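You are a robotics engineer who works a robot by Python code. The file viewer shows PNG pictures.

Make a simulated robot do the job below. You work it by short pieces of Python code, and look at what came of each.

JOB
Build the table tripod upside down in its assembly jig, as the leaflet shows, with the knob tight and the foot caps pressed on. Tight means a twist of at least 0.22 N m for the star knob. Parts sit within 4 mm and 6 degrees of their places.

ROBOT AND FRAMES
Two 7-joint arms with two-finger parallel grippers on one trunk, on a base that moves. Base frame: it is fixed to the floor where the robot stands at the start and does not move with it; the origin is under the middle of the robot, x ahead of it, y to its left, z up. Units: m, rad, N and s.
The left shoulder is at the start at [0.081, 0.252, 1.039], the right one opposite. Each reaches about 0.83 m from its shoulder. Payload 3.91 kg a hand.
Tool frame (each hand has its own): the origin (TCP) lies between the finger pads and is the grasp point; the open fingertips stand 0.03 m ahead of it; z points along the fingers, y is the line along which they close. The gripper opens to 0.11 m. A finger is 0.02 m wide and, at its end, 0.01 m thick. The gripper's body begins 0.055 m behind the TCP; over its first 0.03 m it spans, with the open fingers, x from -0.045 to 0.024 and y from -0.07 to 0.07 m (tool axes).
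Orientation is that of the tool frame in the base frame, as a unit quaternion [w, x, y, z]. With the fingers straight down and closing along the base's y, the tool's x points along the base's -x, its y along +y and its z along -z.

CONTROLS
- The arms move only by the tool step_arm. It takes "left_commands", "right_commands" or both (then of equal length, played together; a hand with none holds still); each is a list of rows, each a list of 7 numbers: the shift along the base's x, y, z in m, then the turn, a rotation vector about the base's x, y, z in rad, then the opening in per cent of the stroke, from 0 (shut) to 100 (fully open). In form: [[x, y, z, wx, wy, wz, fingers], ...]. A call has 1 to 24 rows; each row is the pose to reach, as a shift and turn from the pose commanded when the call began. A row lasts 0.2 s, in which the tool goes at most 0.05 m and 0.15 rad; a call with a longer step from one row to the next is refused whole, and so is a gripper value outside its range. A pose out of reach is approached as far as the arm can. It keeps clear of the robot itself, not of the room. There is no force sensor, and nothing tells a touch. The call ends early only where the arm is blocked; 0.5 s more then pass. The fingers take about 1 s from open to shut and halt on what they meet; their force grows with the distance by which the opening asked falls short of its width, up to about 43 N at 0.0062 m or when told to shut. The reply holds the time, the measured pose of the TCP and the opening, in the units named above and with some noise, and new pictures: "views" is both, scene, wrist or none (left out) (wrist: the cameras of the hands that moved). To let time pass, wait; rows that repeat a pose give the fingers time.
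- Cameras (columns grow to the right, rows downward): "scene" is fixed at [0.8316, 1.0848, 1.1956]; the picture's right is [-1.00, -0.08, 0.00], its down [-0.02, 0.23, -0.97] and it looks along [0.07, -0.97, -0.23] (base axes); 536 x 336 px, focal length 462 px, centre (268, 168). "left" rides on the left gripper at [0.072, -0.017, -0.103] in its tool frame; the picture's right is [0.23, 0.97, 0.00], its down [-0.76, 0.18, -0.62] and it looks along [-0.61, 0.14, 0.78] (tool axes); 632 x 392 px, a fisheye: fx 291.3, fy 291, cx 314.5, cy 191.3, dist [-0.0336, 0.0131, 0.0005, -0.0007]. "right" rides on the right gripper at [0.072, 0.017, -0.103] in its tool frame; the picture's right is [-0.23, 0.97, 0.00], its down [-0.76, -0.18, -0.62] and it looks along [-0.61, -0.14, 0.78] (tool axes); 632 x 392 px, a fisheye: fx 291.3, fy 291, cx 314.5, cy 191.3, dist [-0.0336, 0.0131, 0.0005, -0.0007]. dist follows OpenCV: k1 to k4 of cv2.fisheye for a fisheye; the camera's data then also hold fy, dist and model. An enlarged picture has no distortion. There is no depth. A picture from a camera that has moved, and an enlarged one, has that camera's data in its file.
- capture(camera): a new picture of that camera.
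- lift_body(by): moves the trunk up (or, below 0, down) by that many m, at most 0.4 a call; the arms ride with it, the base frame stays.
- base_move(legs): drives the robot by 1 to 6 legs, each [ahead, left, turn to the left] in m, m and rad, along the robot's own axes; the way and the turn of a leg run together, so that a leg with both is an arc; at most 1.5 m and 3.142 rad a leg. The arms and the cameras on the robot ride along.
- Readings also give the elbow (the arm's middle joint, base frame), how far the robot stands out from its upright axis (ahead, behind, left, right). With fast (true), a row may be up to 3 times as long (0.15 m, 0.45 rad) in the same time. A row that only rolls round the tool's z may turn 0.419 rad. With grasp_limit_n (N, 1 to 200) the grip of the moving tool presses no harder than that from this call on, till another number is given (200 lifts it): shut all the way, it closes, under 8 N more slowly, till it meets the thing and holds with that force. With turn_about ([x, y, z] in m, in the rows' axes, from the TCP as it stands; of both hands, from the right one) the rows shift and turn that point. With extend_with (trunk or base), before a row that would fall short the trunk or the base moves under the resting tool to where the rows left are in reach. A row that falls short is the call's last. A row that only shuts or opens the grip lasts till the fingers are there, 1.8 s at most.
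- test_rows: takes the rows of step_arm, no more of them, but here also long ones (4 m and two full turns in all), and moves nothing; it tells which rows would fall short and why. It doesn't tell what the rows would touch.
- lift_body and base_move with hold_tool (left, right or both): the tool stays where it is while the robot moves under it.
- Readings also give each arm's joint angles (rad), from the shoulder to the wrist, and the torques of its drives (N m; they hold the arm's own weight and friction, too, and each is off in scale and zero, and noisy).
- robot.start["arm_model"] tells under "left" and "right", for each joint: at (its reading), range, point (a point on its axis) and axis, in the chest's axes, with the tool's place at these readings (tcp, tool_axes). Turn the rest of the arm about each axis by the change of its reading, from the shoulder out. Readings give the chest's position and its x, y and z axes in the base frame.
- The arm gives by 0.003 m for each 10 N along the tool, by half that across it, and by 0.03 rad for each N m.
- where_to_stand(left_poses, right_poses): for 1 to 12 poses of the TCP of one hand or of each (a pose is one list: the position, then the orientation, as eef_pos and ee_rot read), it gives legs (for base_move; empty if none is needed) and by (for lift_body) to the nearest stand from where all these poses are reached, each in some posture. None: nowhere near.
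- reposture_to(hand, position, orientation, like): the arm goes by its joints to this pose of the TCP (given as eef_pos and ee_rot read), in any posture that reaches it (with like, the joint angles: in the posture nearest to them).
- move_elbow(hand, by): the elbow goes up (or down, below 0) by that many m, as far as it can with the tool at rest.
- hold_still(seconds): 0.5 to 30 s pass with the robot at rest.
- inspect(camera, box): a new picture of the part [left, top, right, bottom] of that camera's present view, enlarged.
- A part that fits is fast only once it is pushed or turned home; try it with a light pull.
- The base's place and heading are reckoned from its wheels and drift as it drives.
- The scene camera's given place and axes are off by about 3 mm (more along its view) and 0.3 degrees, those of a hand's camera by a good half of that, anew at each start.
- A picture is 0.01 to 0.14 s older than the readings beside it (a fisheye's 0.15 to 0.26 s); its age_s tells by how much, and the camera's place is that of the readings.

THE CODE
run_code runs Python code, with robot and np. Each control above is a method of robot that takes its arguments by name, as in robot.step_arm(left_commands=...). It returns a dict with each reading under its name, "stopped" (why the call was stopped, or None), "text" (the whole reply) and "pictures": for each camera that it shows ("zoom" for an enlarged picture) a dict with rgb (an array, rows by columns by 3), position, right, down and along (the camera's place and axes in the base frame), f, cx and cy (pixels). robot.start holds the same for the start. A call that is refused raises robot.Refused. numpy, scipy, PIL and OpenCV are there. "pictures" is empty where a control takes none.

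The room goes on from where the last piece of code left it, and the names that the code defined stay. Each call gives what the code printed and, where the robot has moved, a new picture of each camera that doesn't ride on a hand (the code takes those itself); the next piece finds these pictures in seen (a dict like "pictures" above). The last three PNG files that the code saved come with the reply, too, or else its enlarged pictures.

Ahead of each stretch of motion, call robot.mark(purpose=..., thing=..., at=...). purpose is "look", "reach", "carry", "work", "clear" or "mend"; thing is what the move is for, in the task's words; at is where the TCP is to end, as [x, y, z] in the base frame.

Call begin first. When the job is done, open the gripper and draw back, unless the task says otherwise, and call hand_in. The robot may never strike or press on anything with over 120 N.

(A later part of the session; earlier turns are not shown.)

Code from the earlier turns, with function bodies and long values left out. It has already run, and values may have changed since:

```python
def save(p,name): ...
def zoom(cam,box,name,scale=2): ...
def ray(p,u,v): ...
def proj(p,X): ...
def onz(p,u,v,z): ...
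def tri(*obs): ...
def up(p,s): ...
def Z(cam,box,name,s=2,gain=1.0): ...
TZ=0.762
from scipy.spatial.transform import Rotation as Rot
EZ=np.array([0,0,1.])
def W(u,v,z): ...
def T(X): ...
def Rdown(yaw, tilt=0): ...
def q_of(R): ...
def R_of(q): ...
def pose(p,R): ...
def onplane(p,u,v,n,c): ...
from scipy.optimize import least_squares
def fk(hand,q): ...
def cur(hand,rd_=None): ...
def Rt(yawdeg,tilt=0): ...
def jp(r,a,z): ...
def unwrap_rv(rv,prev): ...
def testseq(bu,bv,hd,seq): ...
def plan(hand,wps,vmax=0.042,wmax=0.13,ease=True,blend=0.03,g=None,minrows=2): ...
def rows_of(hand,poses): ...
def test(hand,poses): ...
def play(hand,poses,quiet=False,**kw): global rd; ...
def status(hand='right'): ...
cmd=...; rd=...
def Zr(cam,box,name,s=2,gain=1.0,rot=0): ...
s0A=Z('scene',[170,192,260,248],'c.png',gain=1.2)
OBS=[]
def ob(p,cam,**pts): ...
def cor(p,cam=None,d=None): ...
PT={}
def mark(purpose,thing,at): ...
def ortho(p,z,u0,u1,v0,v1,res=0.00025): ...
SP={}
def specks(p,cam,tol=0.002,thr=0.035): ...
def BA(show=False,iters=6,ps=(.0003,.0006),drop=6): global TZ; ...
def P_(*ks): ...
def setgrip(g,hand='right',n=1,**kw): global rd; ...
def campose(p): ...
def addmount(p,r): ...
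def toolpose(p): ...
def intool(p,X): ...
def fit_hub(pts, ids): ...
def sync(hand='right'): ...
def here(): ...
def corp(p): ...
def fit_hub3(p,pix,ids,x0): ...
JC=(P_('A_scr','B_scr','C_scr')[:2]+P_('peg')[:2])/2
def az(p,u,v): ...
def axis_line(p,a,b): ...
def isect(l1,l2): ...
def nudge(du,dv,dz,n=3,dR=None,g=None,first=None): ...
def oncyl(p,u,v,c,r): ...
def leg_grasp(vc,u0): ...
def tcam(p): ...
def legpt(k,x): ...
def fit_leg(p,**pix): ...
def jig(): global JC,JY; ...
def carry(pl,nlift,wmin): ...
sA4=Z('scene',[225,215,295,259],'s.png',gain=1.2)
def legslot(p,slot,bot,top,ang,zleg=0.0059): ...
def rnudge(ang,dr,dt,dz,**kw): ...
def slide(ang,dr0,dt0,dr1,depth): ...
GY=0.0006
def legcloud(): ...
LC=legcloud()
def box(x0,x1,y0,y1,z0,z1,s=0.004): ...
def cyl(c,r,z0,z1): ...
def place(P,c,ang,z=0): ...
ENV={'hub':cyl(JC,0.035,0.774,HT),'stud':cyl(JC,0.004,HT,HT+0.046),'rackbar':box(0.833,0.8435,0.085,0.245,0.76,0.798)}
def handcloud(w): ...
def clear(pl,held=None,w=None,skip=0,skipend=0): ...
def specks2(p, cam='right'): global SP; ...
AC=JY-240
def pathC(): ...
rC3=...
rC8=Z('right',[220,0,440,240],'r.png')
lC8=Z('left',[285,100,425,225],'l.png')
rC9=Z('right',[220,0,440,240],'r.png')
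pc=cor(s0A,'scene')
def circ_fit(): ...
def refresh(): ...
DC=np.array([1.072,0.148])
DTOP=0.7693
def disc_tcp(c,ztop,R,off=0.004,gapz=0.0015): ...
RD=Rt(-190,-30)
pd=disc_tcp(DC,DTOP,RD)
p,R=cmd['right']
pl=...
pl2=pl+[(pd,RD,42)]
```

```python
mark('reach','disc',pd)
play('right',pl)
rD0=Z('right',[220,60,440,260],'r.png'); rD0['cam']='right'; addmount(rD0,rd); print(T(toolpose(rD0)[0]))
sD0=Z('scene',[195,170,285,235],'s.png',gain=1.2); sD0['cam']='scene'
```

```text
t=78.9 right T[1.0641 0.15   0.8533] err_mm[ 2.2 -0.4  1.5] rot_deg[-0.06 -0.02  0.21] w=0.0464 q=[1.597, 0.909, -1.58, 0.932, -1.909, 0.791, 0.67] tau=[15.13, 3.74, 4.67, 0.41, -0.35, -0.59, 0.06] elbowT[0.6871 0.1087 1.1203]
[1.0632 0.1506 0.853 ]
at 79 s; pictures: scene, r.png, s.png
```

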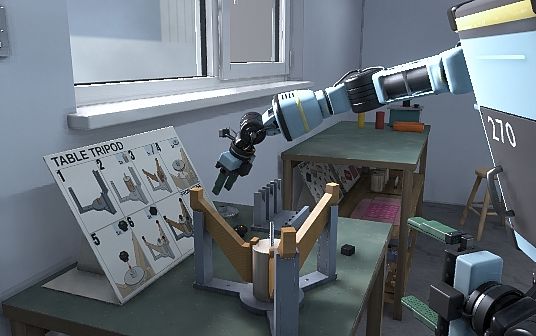

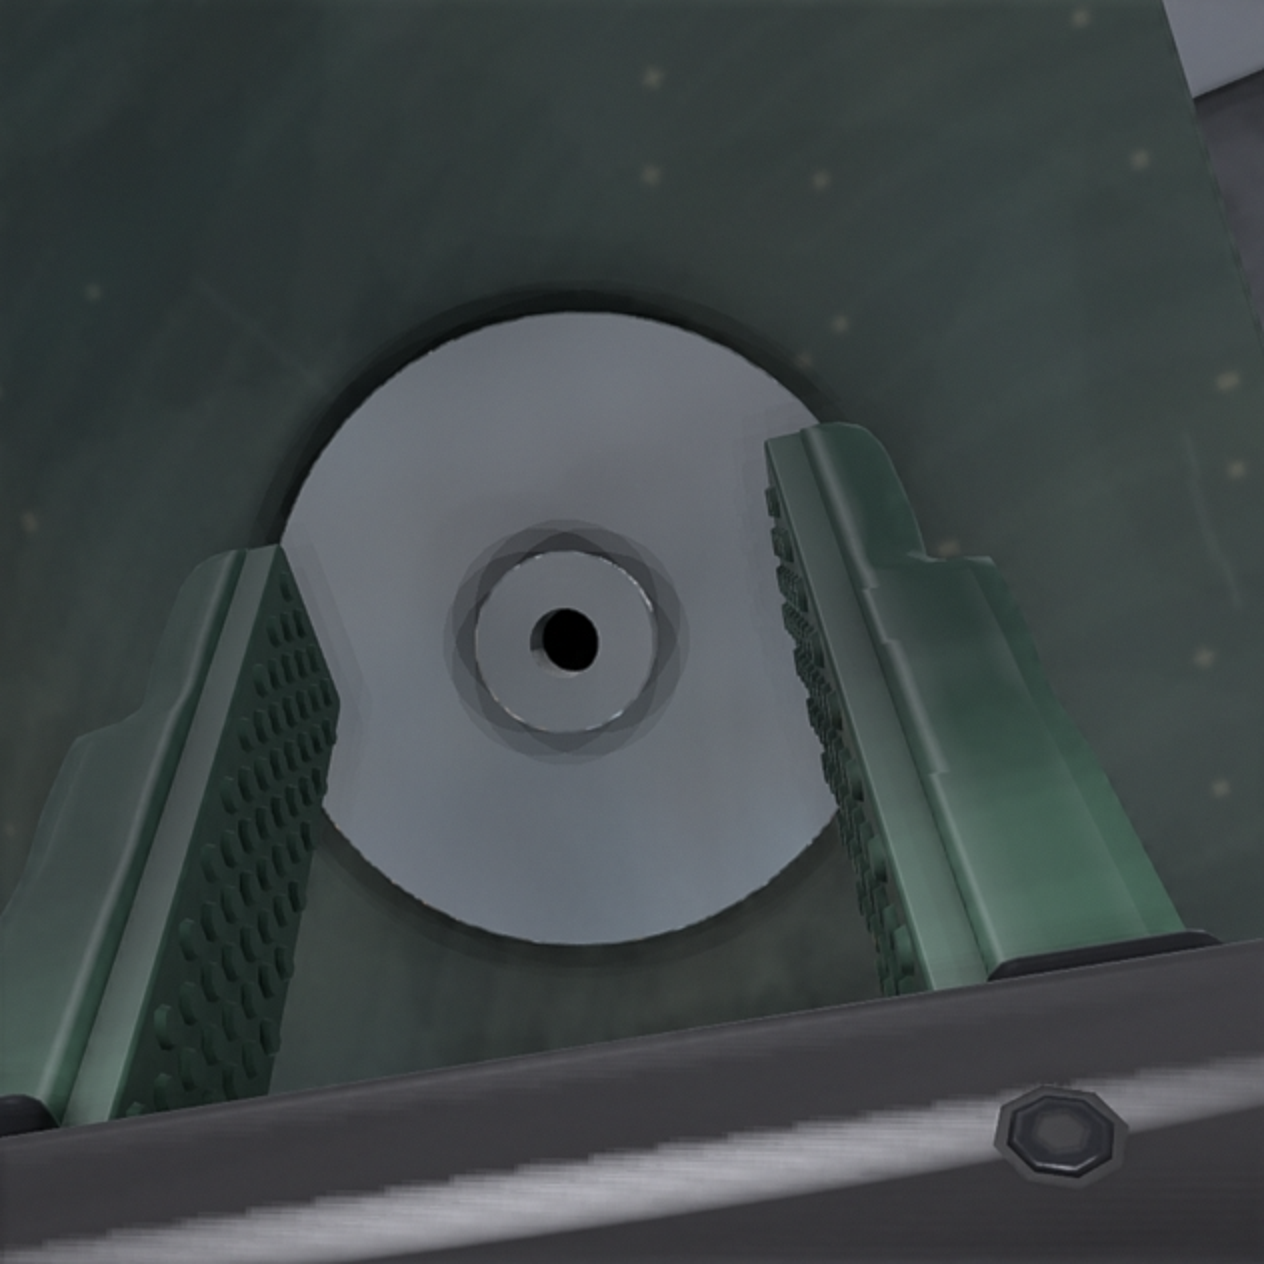

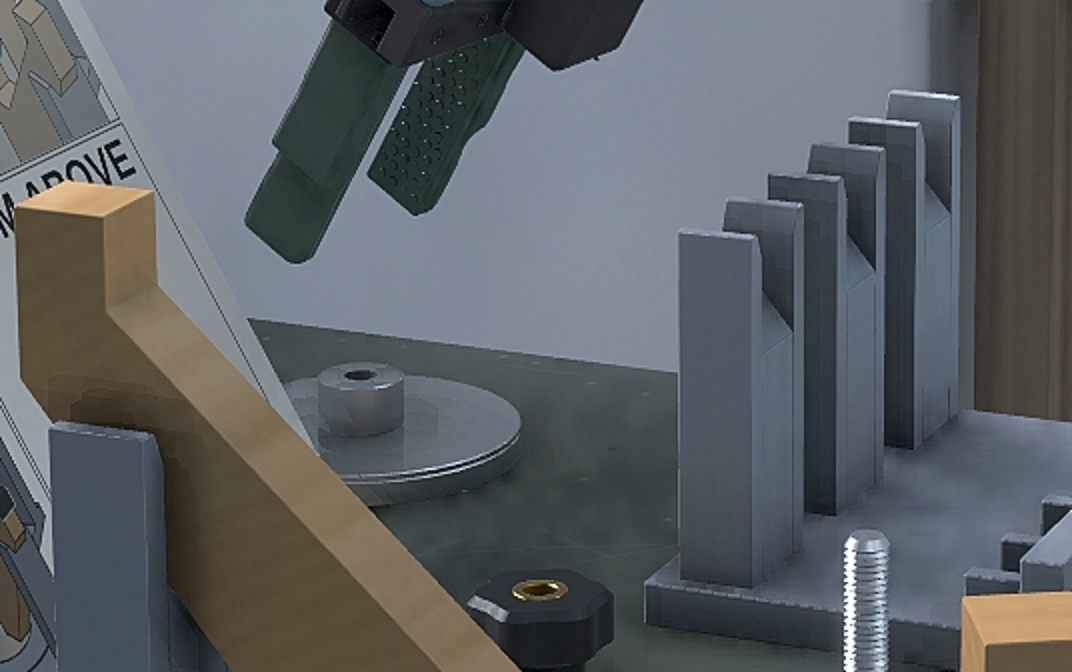

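```python
X,e=tri((cor(rD0),564,642),(cor(s0A,'scene'),631,173)); print(T(X),e)
zb=0.7835
c=T(onz(cor(rD0),564,642,zb)); print(c,'hole r',np.linalg.norm(onz(cor(rD0),530,645,zb)-onz(cor(rD0),598,640,zb))/2,'boss r',np.linalg.norm(onz(cor(rD0),474,645,zb)-onz(cor(rD0),657,640,zb))/2,'disc r',np.linalg.norm(onz(cor(rD0),580,311,DTOP)-onz(cor(rD0),578,945,DTOP))/2)
t,R=toolpose(rD0); tgt=disc_tcp(c[:2],0.7695,R,gapz=0.001); d=T(tgt-t); print(d)
if np.linalg.norm(d[:2])<0.012:
    p,Rc=cmd['right']
    pl=[(p+W(d[0]*min(1,f*1.6),d[1]*min(1,f*1.6),d[2]*f),Rc,36) for f in (0.15,0.45,0.75,0.93,1.0)]
    play('right',pl)
    rD1=Z('right',[220,60,440,260],'r.png'); rD1['cam']='right'; addmount(rD1,rd); print(T(toolpose(rD1)[0]),T(tgt))
    sD1=Z('scene',[200,185,270,229],'s.png',gain=1.2); sD1['cam']='scene'
```

```text
[1.0698 0.1524 0.7851] [0.0001, 0.0001]
[1.0698 0.1525 0.7835] hole r 0.0045339060167704235 boss r 0.012171360089504875 disc r 0.04460341315138488
[-0.0035  0.0042 -0.0516]
t=80.3 right T[1.0585 0.155  0.7997] err_mm[-0.   0.5 -0.5] rot_deg[-0.03 -0.02  0.1 ] w=0.0396 q=[1.503, 0.834, -1.576, 0.82, -1.908, 0.693, 0.663] tau=[15.89, 5.7, 3.97, 0.31, -0.26, -0.77, 0.07] elbowT[0.6891 0.1243 1.0906]
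[1.0585 0.1543 0.8007] [1.0597 0.1548 0.8015]
at 80 s; pictures: scene, r.png, s.png
```

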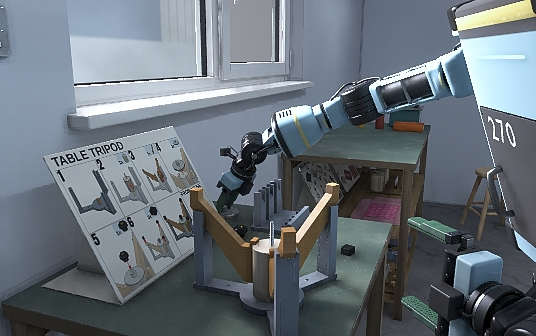

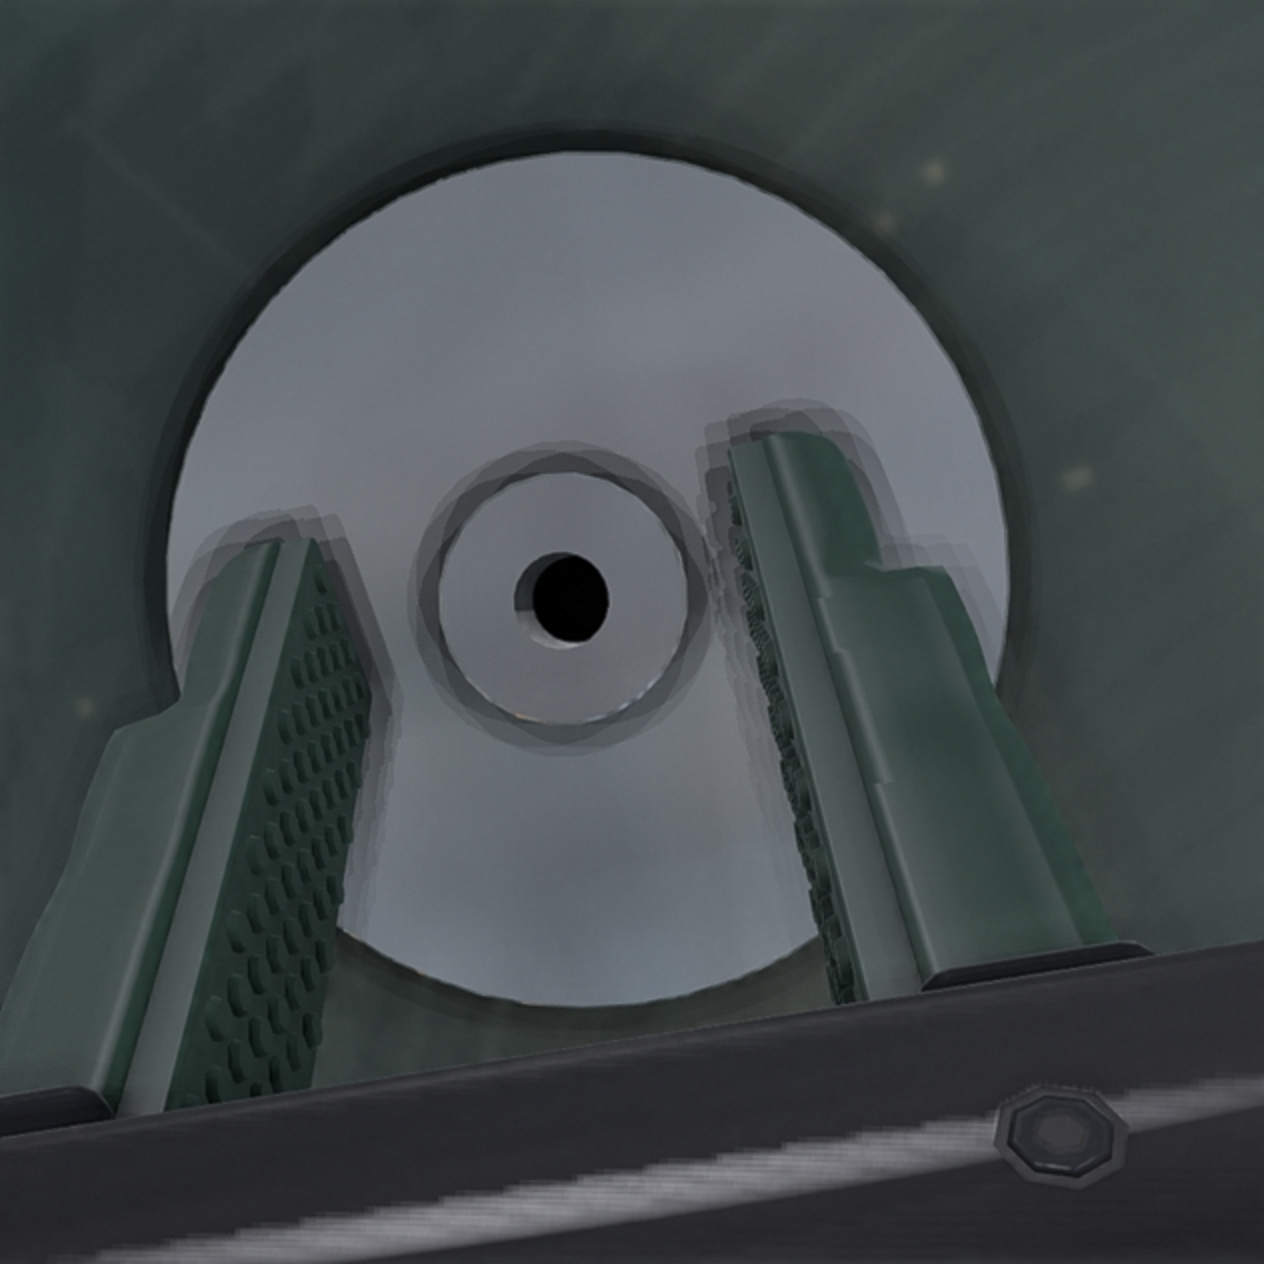

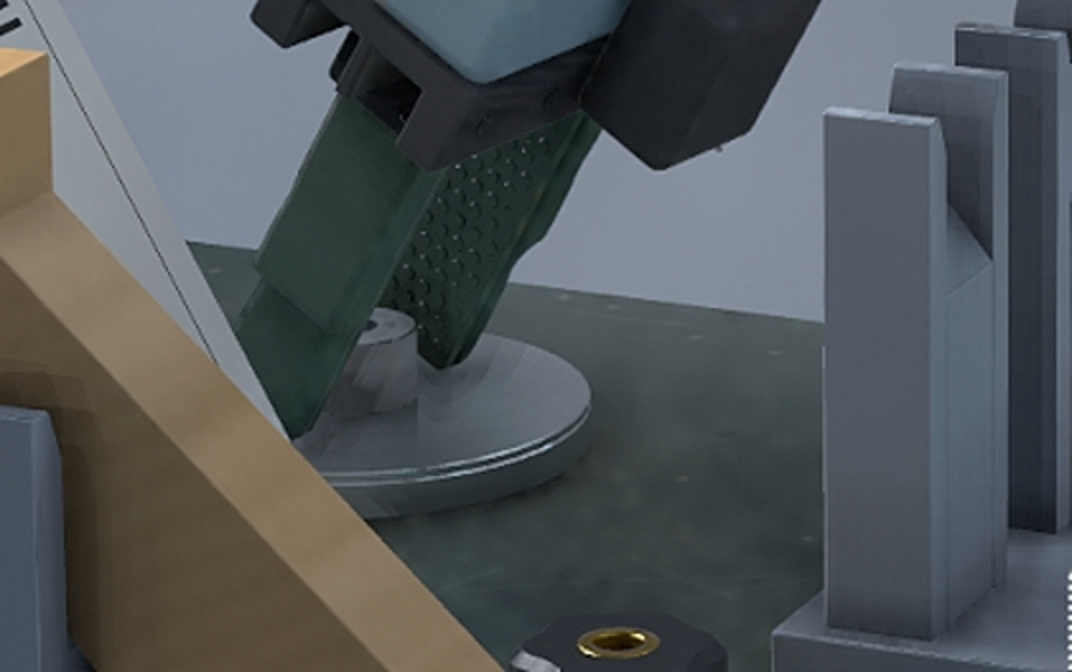

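```python
setgrip(0)
rD2=Z('right',[220,60,440,260],'r0.png'); rD2['cam']='right'
p,R=cmd['right']
mark('carry','disc',W(JC[0]-0.011,JC[1],0.91))
play('right',[(p+W(-0.1*dz,0,dz),R,0) for dz in (0.003,0.010,0.022,0.035)])
rD3=Z('right',[220,60,440,260],'r.png'); rD3['cam']='right'; addmount(rD3,rd)
sD3=Z('scene',[195,175,275,225],'s.png',gain=1.2); sD3['cam']='scene'
```

```text
t=80.8 right T[1.0585 0.1549 0.7997] err_mm[ 0.1  0.3 -0.5] rot_deg[-0.06 -0.02  0.21] w=0.0225 q=[1.503, 0.834, -1.576, 0.82, -1.908, 0.693, 0.665] tau=[15.46, 5.47, 3.98, 0.13, -0.21, -0.53, 0.06] elbowT[0.6891 0.1243 1.0906]
t=82.0 right T[1.0544 0.153  0.8353] err_mm[-0.6 -1.6  0.1] rot_deg[-0.06  0.09  0.2 ] w=0.0225 q=[1.559, 0.915, -1.574, 0.963, -1.95, 0.77, 0.721] tau=[16.04, 4.51, 5.51, 0.15, -0.28, -0.84, -0.1] elbowT[0.6815 0.1036 1.1123]
at 82 s; pictures: scene, r0.png, r.png, s.png
```

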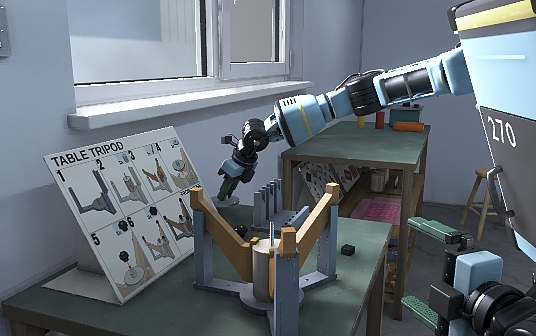

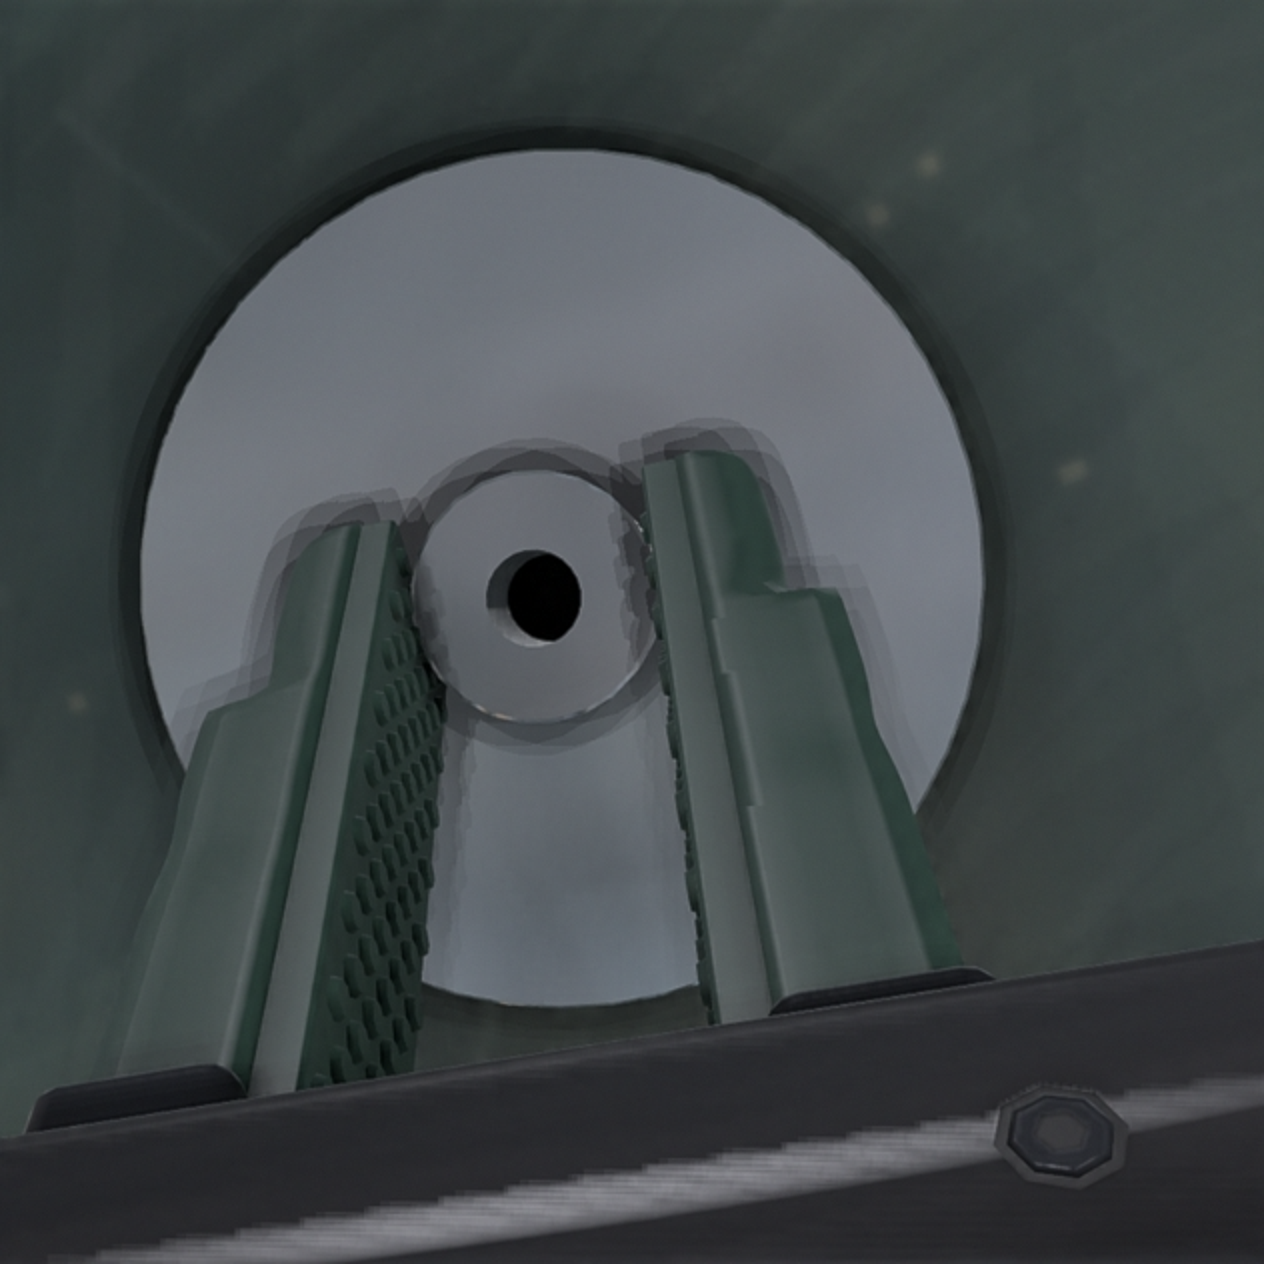

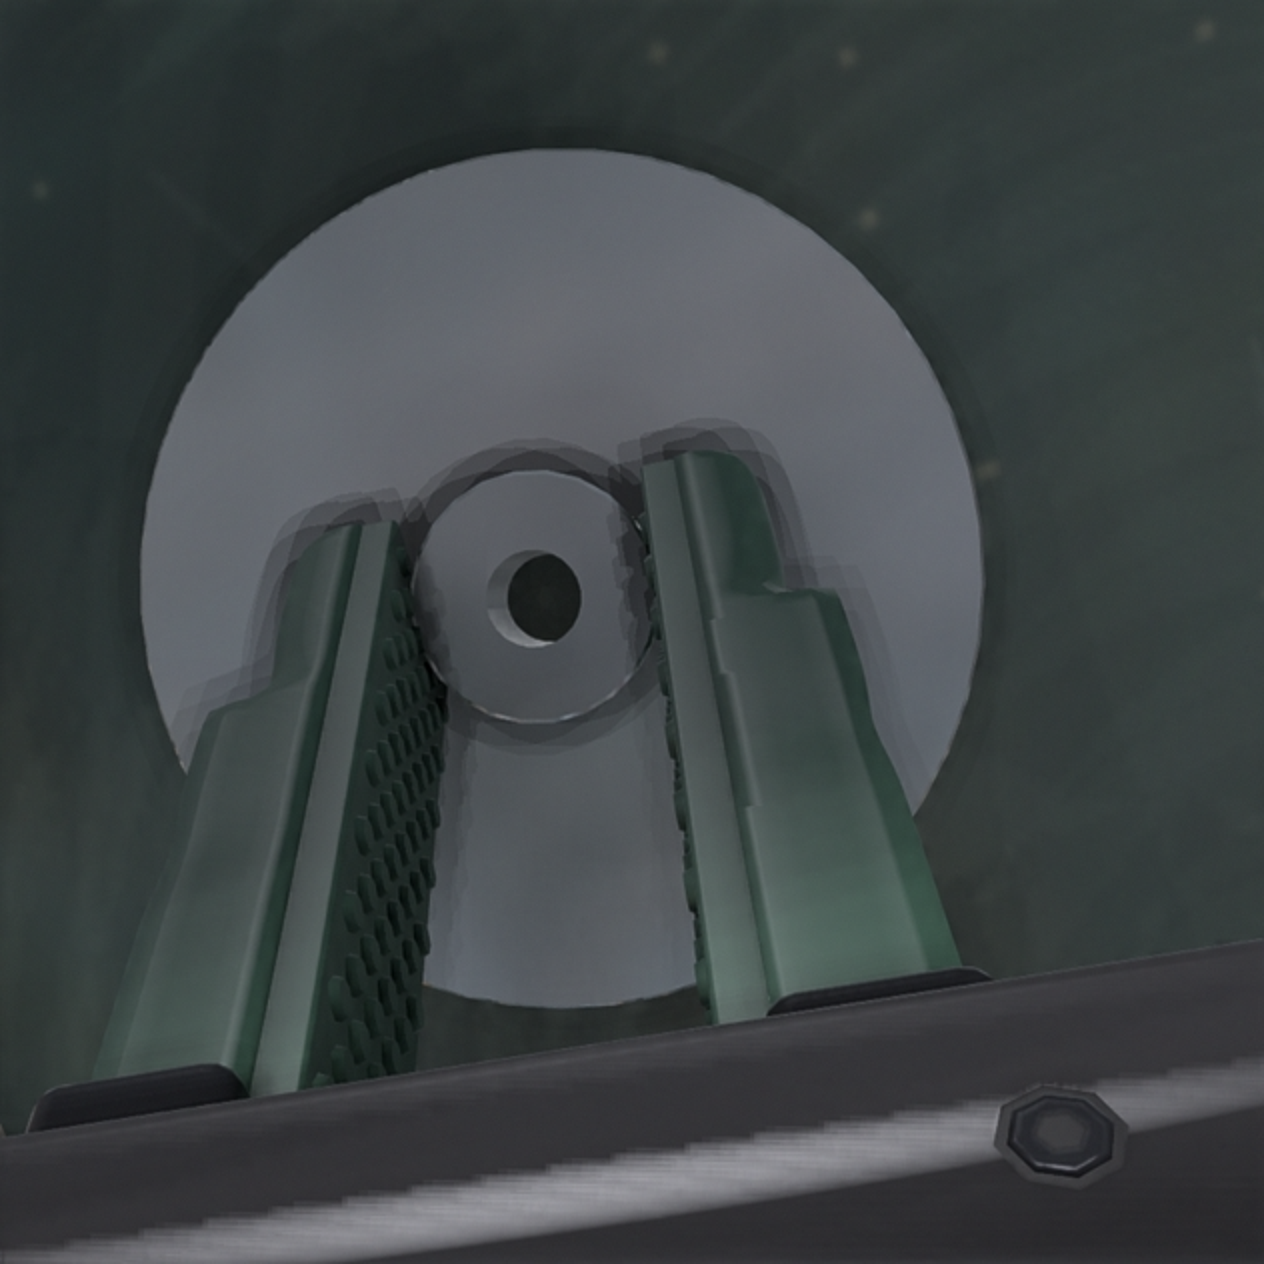

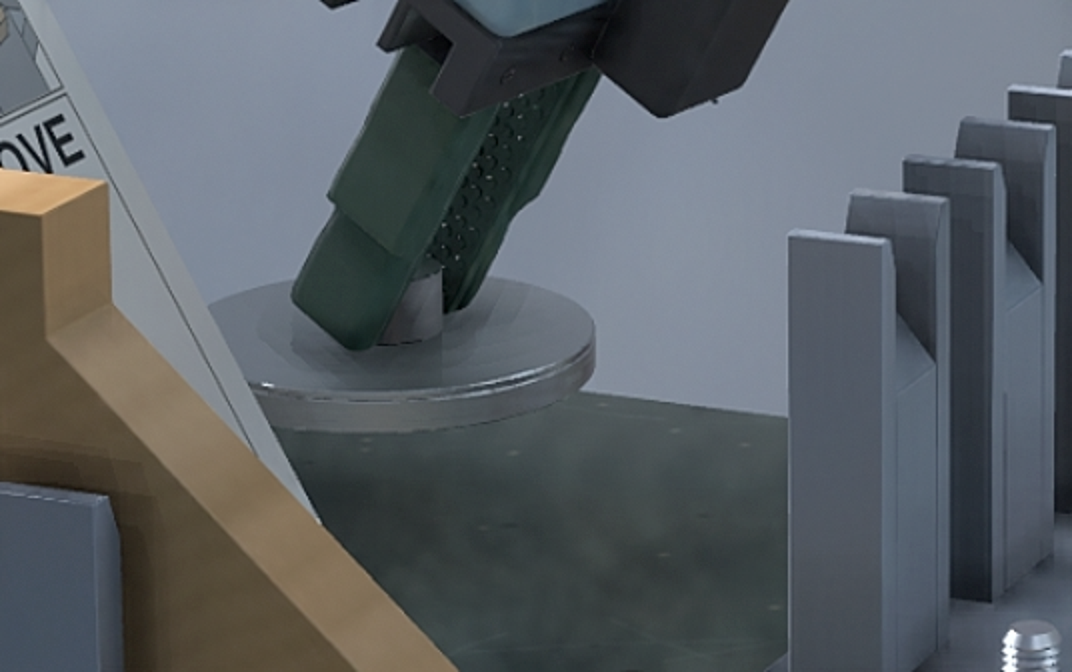

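```python
lS=Z('left',[290,115,360,185],'l.png'); lS['cam']='left'
sS=Z('scene',[240,212,310,256],'s.png',gain=1.1); sS['cam']='scene'
hole_t=intool(rD2,onz(cor(rD2),534,598,0.7845)); Rg0=toolpose(rD2)[1]; ax_t=Rg0.inv().apply([0,0,1]); print(hole_t,ax_t)
X,e=tri((cor(lC8),134,397),(cor(sA4),718,104)); print(T(X),e)
stud=T(X)
RS=Rot.from_euler('z',np.radians(10))*Rg0
ps=W(stud[0],stud[1],stud[2]+0.008+0.023)-RS.apply(hole_t); print(T(ps))
dcl=Rg0.inv().apply(cyl((0,0),0.045,-0.023,-0.015))+hole_t
p,R=cmd['right']
pl=plan('right',[(p+W(-0.03,0,0.10),R),(W(0.90,0.30,0.98),R),(ps+W(0.02,-0.05,0.04),RS),(ps,RS)],vmax=0.036,blend=0.03)
print(len(pl),test('right',pl),clear(pl,dcl,0.024))
print(clear(pl+[(ps-EZ*0.045,RS,0)],None,0.045))
```

```text
[0.0019 0.0003 0.0199] [ 0.4989  0.0027 -0.8667]
[0.7674 0.5552 0.9143] [0.0002, 0.0002]
[0.7558 0.5555 0.9616]
19 every row is in reach {'rp2': (0.035, 1), 'stud': (0.016, 19)}
{'rp2': (0.035, 1), 'stud': (0.018, 20), 'legB': (0.009, 20), 'legC': (0.009, 20), 'hub': (0.017, 20), 'legA': (0.027, 20)}
at 82 s; pictures: scene, l.png, s.png
```

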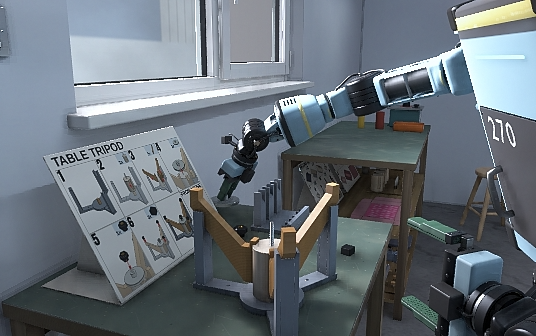

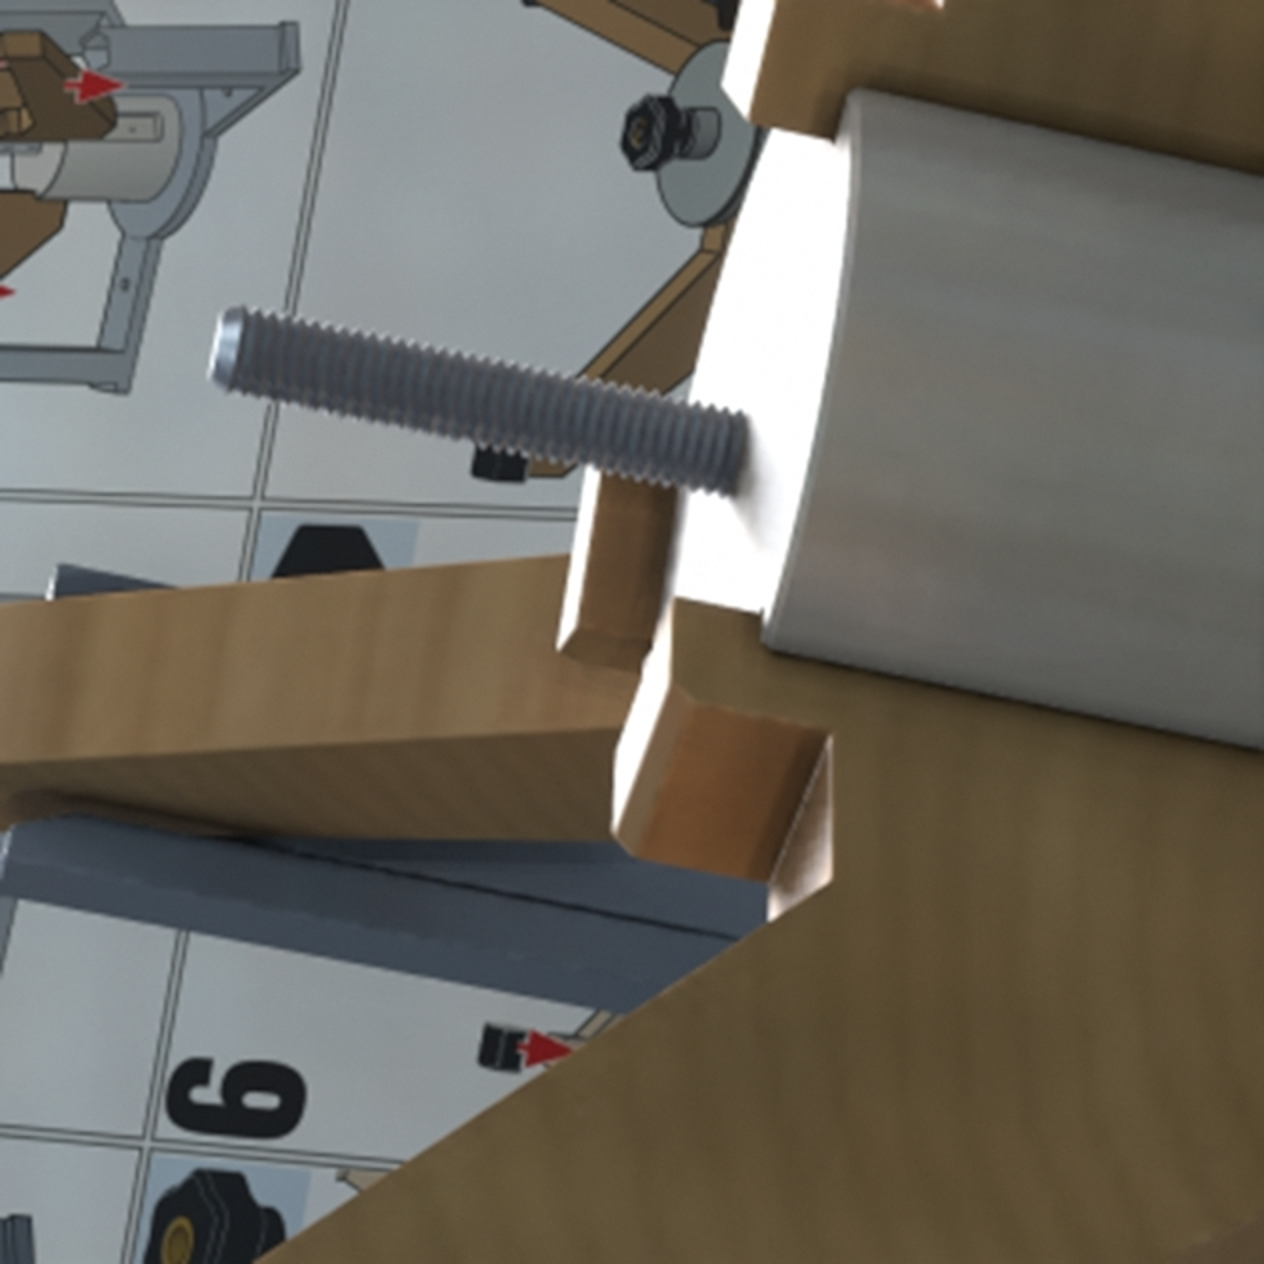

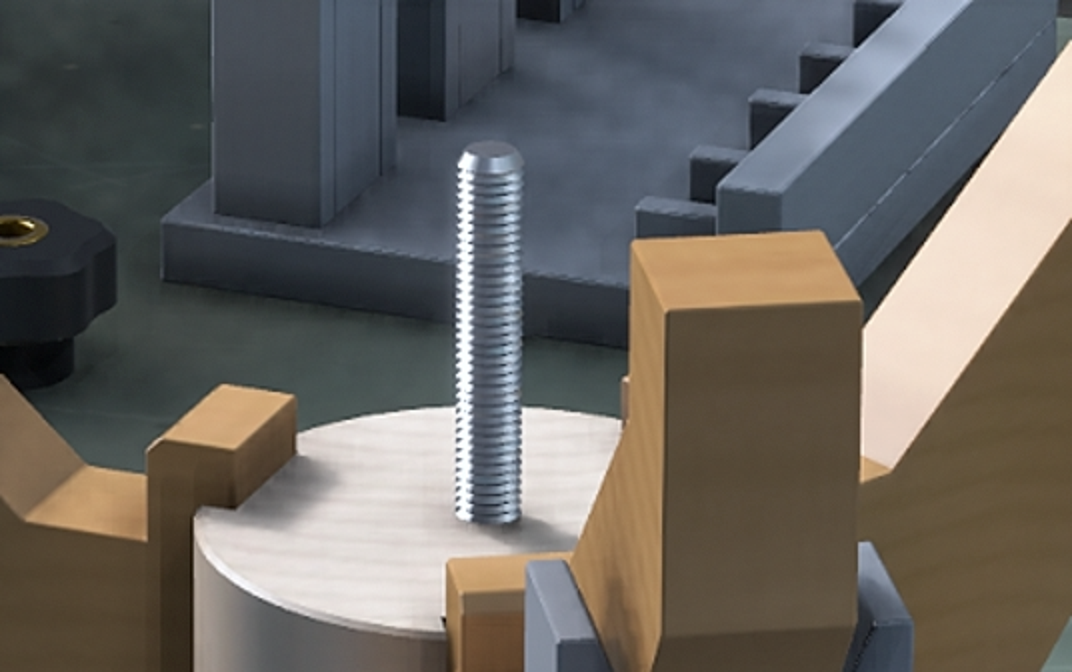

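```python
X,e=tri((cor(lS),218,347),(cor(sS),491,149)); print(T(X),e)
mark('carry','disc',ps-EZ*0.048)
play('right',pl)
rD4=Z('right',[270,125,360,215],'r.png',gain=1.3); rD4['cam']='right'; addmount(rD4,rd); print(T(toolpose(rD4)[0]))
lD4=Z('left',[265,100,365,200],'l.png'); lD4['cam']='left'
sD4=Z('scene',[235,195,315,250],'s.png',gain=1.1); sD4['cam']='scene'
```

```text
[0.7671 0.5553 0.9144] [0.0003, 0.0003]
t=86.2 right T[0.7552 0.5546 0.9617] err_mm[-0.6 -0.9  0.1] rot_deg[-0.07 -0.09  0.12] w=0.0225 q=[1.782, 0.435, -1.623, 2.061, -2.241, 1.712, 1.89] tau=[14.48, -0.45, 7.45, 1.29, -0.63, 0.1, -0.02] elbowT[0.7404 0.2526 1.1412]
[0.7568 0.5557 0.9616]
at 86 s; pictures: scene, r.png, l.png, s.png
```

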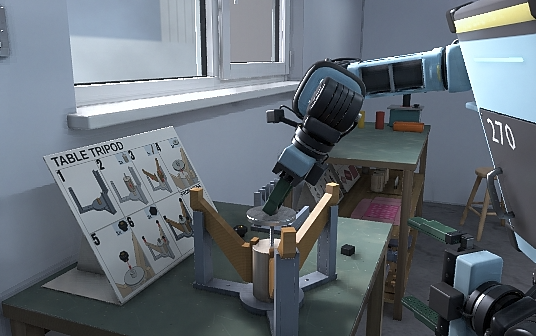

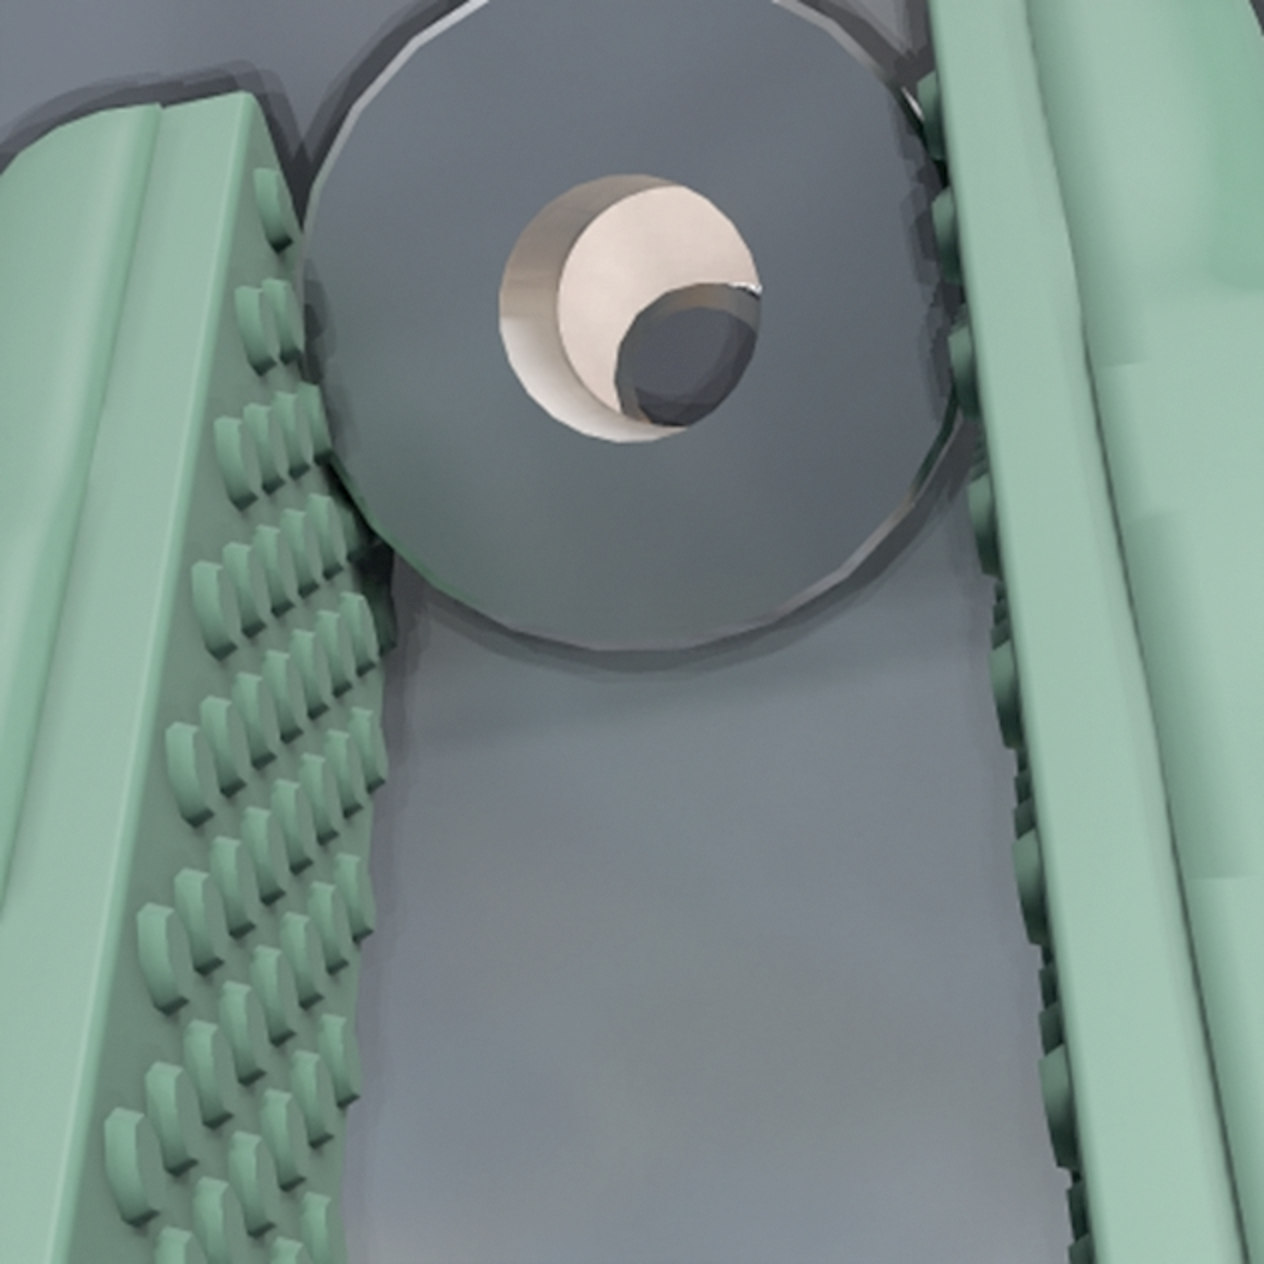

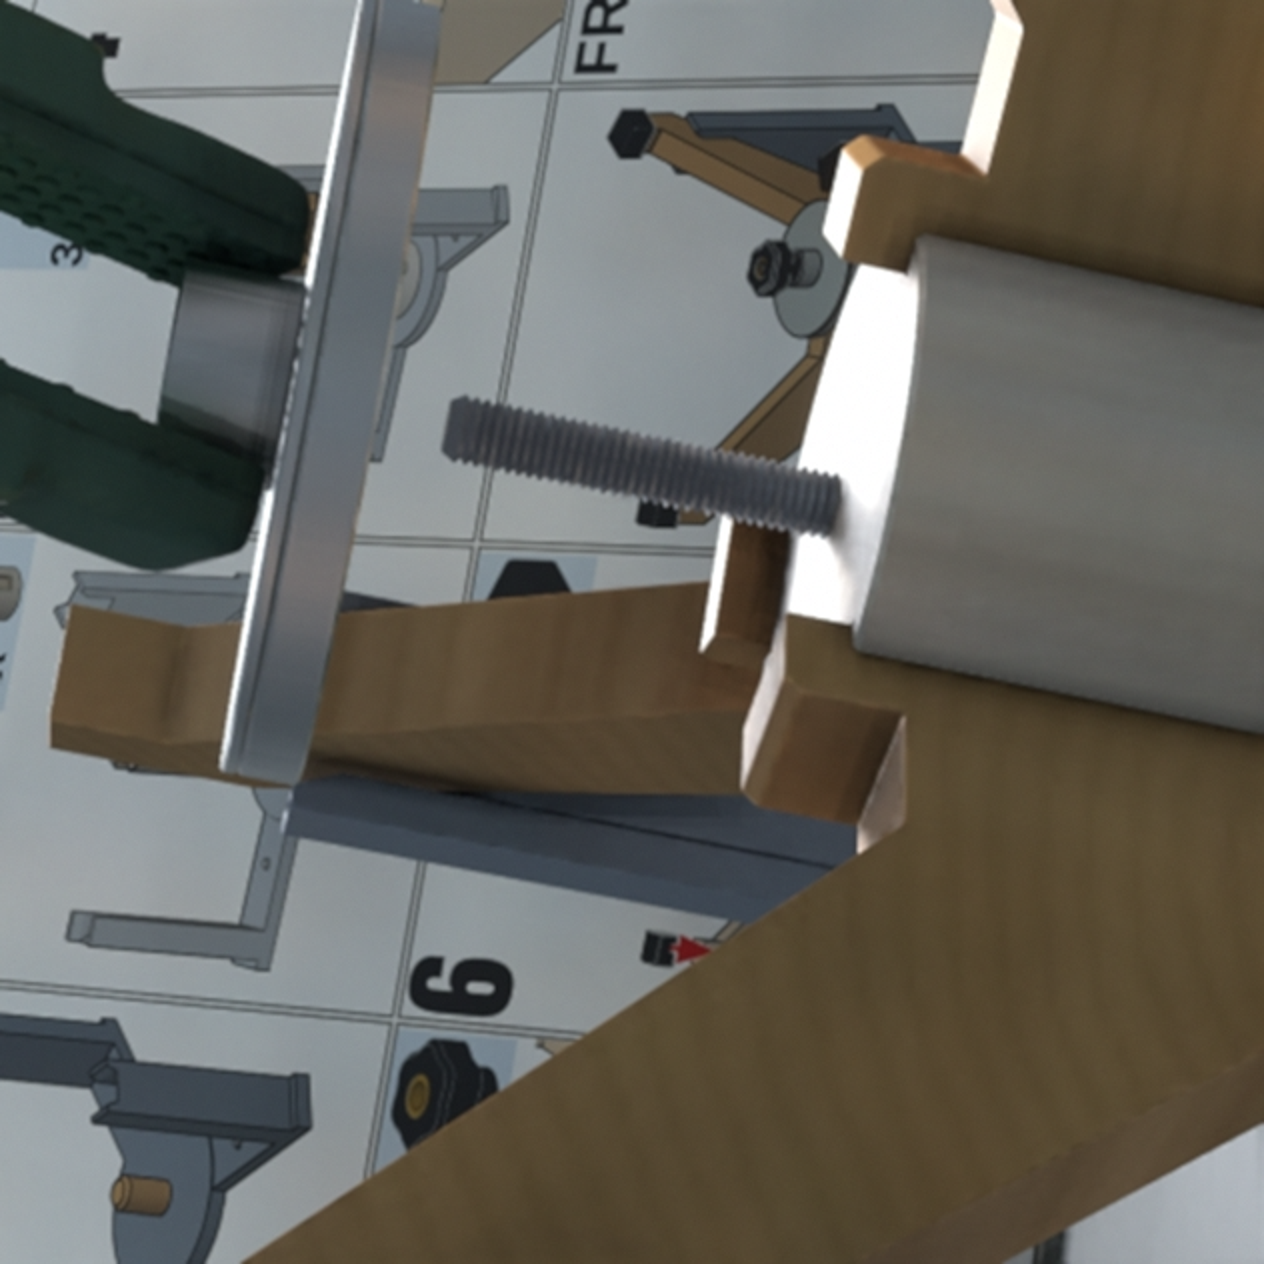

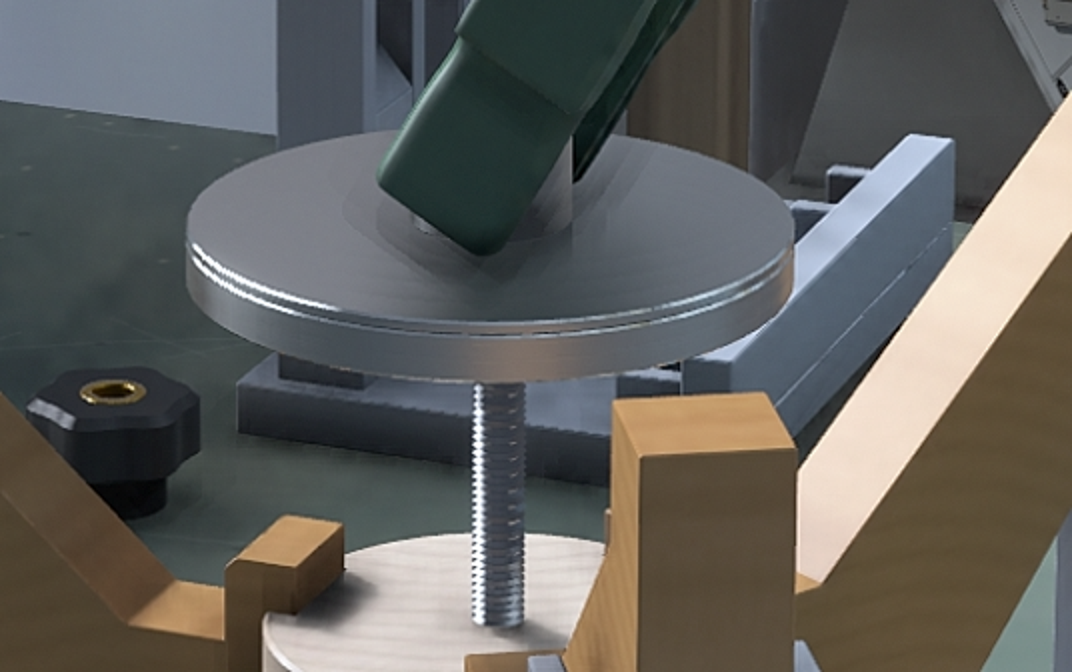

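```python
t,R=toolpose(rD4); hz=(t+R.apply(hole_t))[2]
h=T(onz(cor(rD4),631,308,hz)); s=T(onz(cor(rD4),711,378,0.9133)); print(h,s,(s-h)[:2]*1e3)
print('disc axis',T(R.apply(ax_t)))
# side views: disc edges in scene, disc lower edge + radius in left
ls=axis_line(sD4,(187,250),(795,250)); ss=axis_line(sD4,(473,420),(526,420)); d=np.linalg.norm(JC-ls[0]); print('scene lateral mm (stud-disc, to the left of view)',(ss[1]-ls[1])*d*1e3,'radius',np.sin(ls[2])*d,'view az',np.degrees(ls[1]))
o,a1=az(lD4,262,779); sl=axis_line(lD4,(500,402),(490,466)); dl=np.linalg.norm(JC-o); print('left lateral',(sl[1]-(a1-np.arcsin(np.sin(ls[2])*d/dl)))*dl*1e3,'view az',np.degrees(sl[1]))
print('rim bottom z',oncyl(lD4,375,400,JC,0.045),'plate top',oncyl(lD4,283,400,JC,0.045),'boss top',oncyl(lD4,170,350,JC,0.012),'lug top',oncyl(lD4,790,617,JC,0.0305))
```

```text
[0.7684 0.5555 0.9454] [0.7655 0.5562 0.9133] [-2.9639  0.7142]
disc axis [-0.0019 -0.0008  1.    ]
scene lateral mm (stud-disc, to the left of view) -1.4083062260404962 radius 0.044461691582296944 view az -69.30237272335162
left lateral 0.7559493816609286 view az -19.511899361929142
rim bottom z [0.724  0.5693 0.9245] plate top [0.7246 0.571  0.9336] boss top [0.755  0.5574 0.9465] lug top [0.7446 0.5763 0.8755]
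at 86 s; pictures: none, as the robot has not moved
```

```python
nudge(-0.0025,0.0010,-0.011,n=3,first=2)
rD5=Z('right',[285,120,345,180],'r.png',gain=1.3); rD5['cam']='right'; addmount(rD5,rd); print(T(toolpose(rD5)[0]))
lD5=Z('left',[265,100,365,200],'l.png'); lD5['cam']='left'
sD5=Z('scene',[235,195,315,250],'s.png',gain=1.1); sD5['cam']='scene'
```

```text
t=87.2 right T[0.7538 0.5577 0.9518] err_mm[0.5 1.2 1.2] rot_deg[ 0.03 -0.18  0.26] w=0.0225 q=[1.765, 0.429, -1.637, 2.056, -2.265, 1.702, 1.897] tau=[14.48, -0.06, 6.71, 1.43, -0.6, 0.08, -0.08] elbowT[0.7393 0.2579 1.1393]
[0.7544 0.5565 0.9513]
at 87 s; pictures: scene, r.png, l.png, s.png
```

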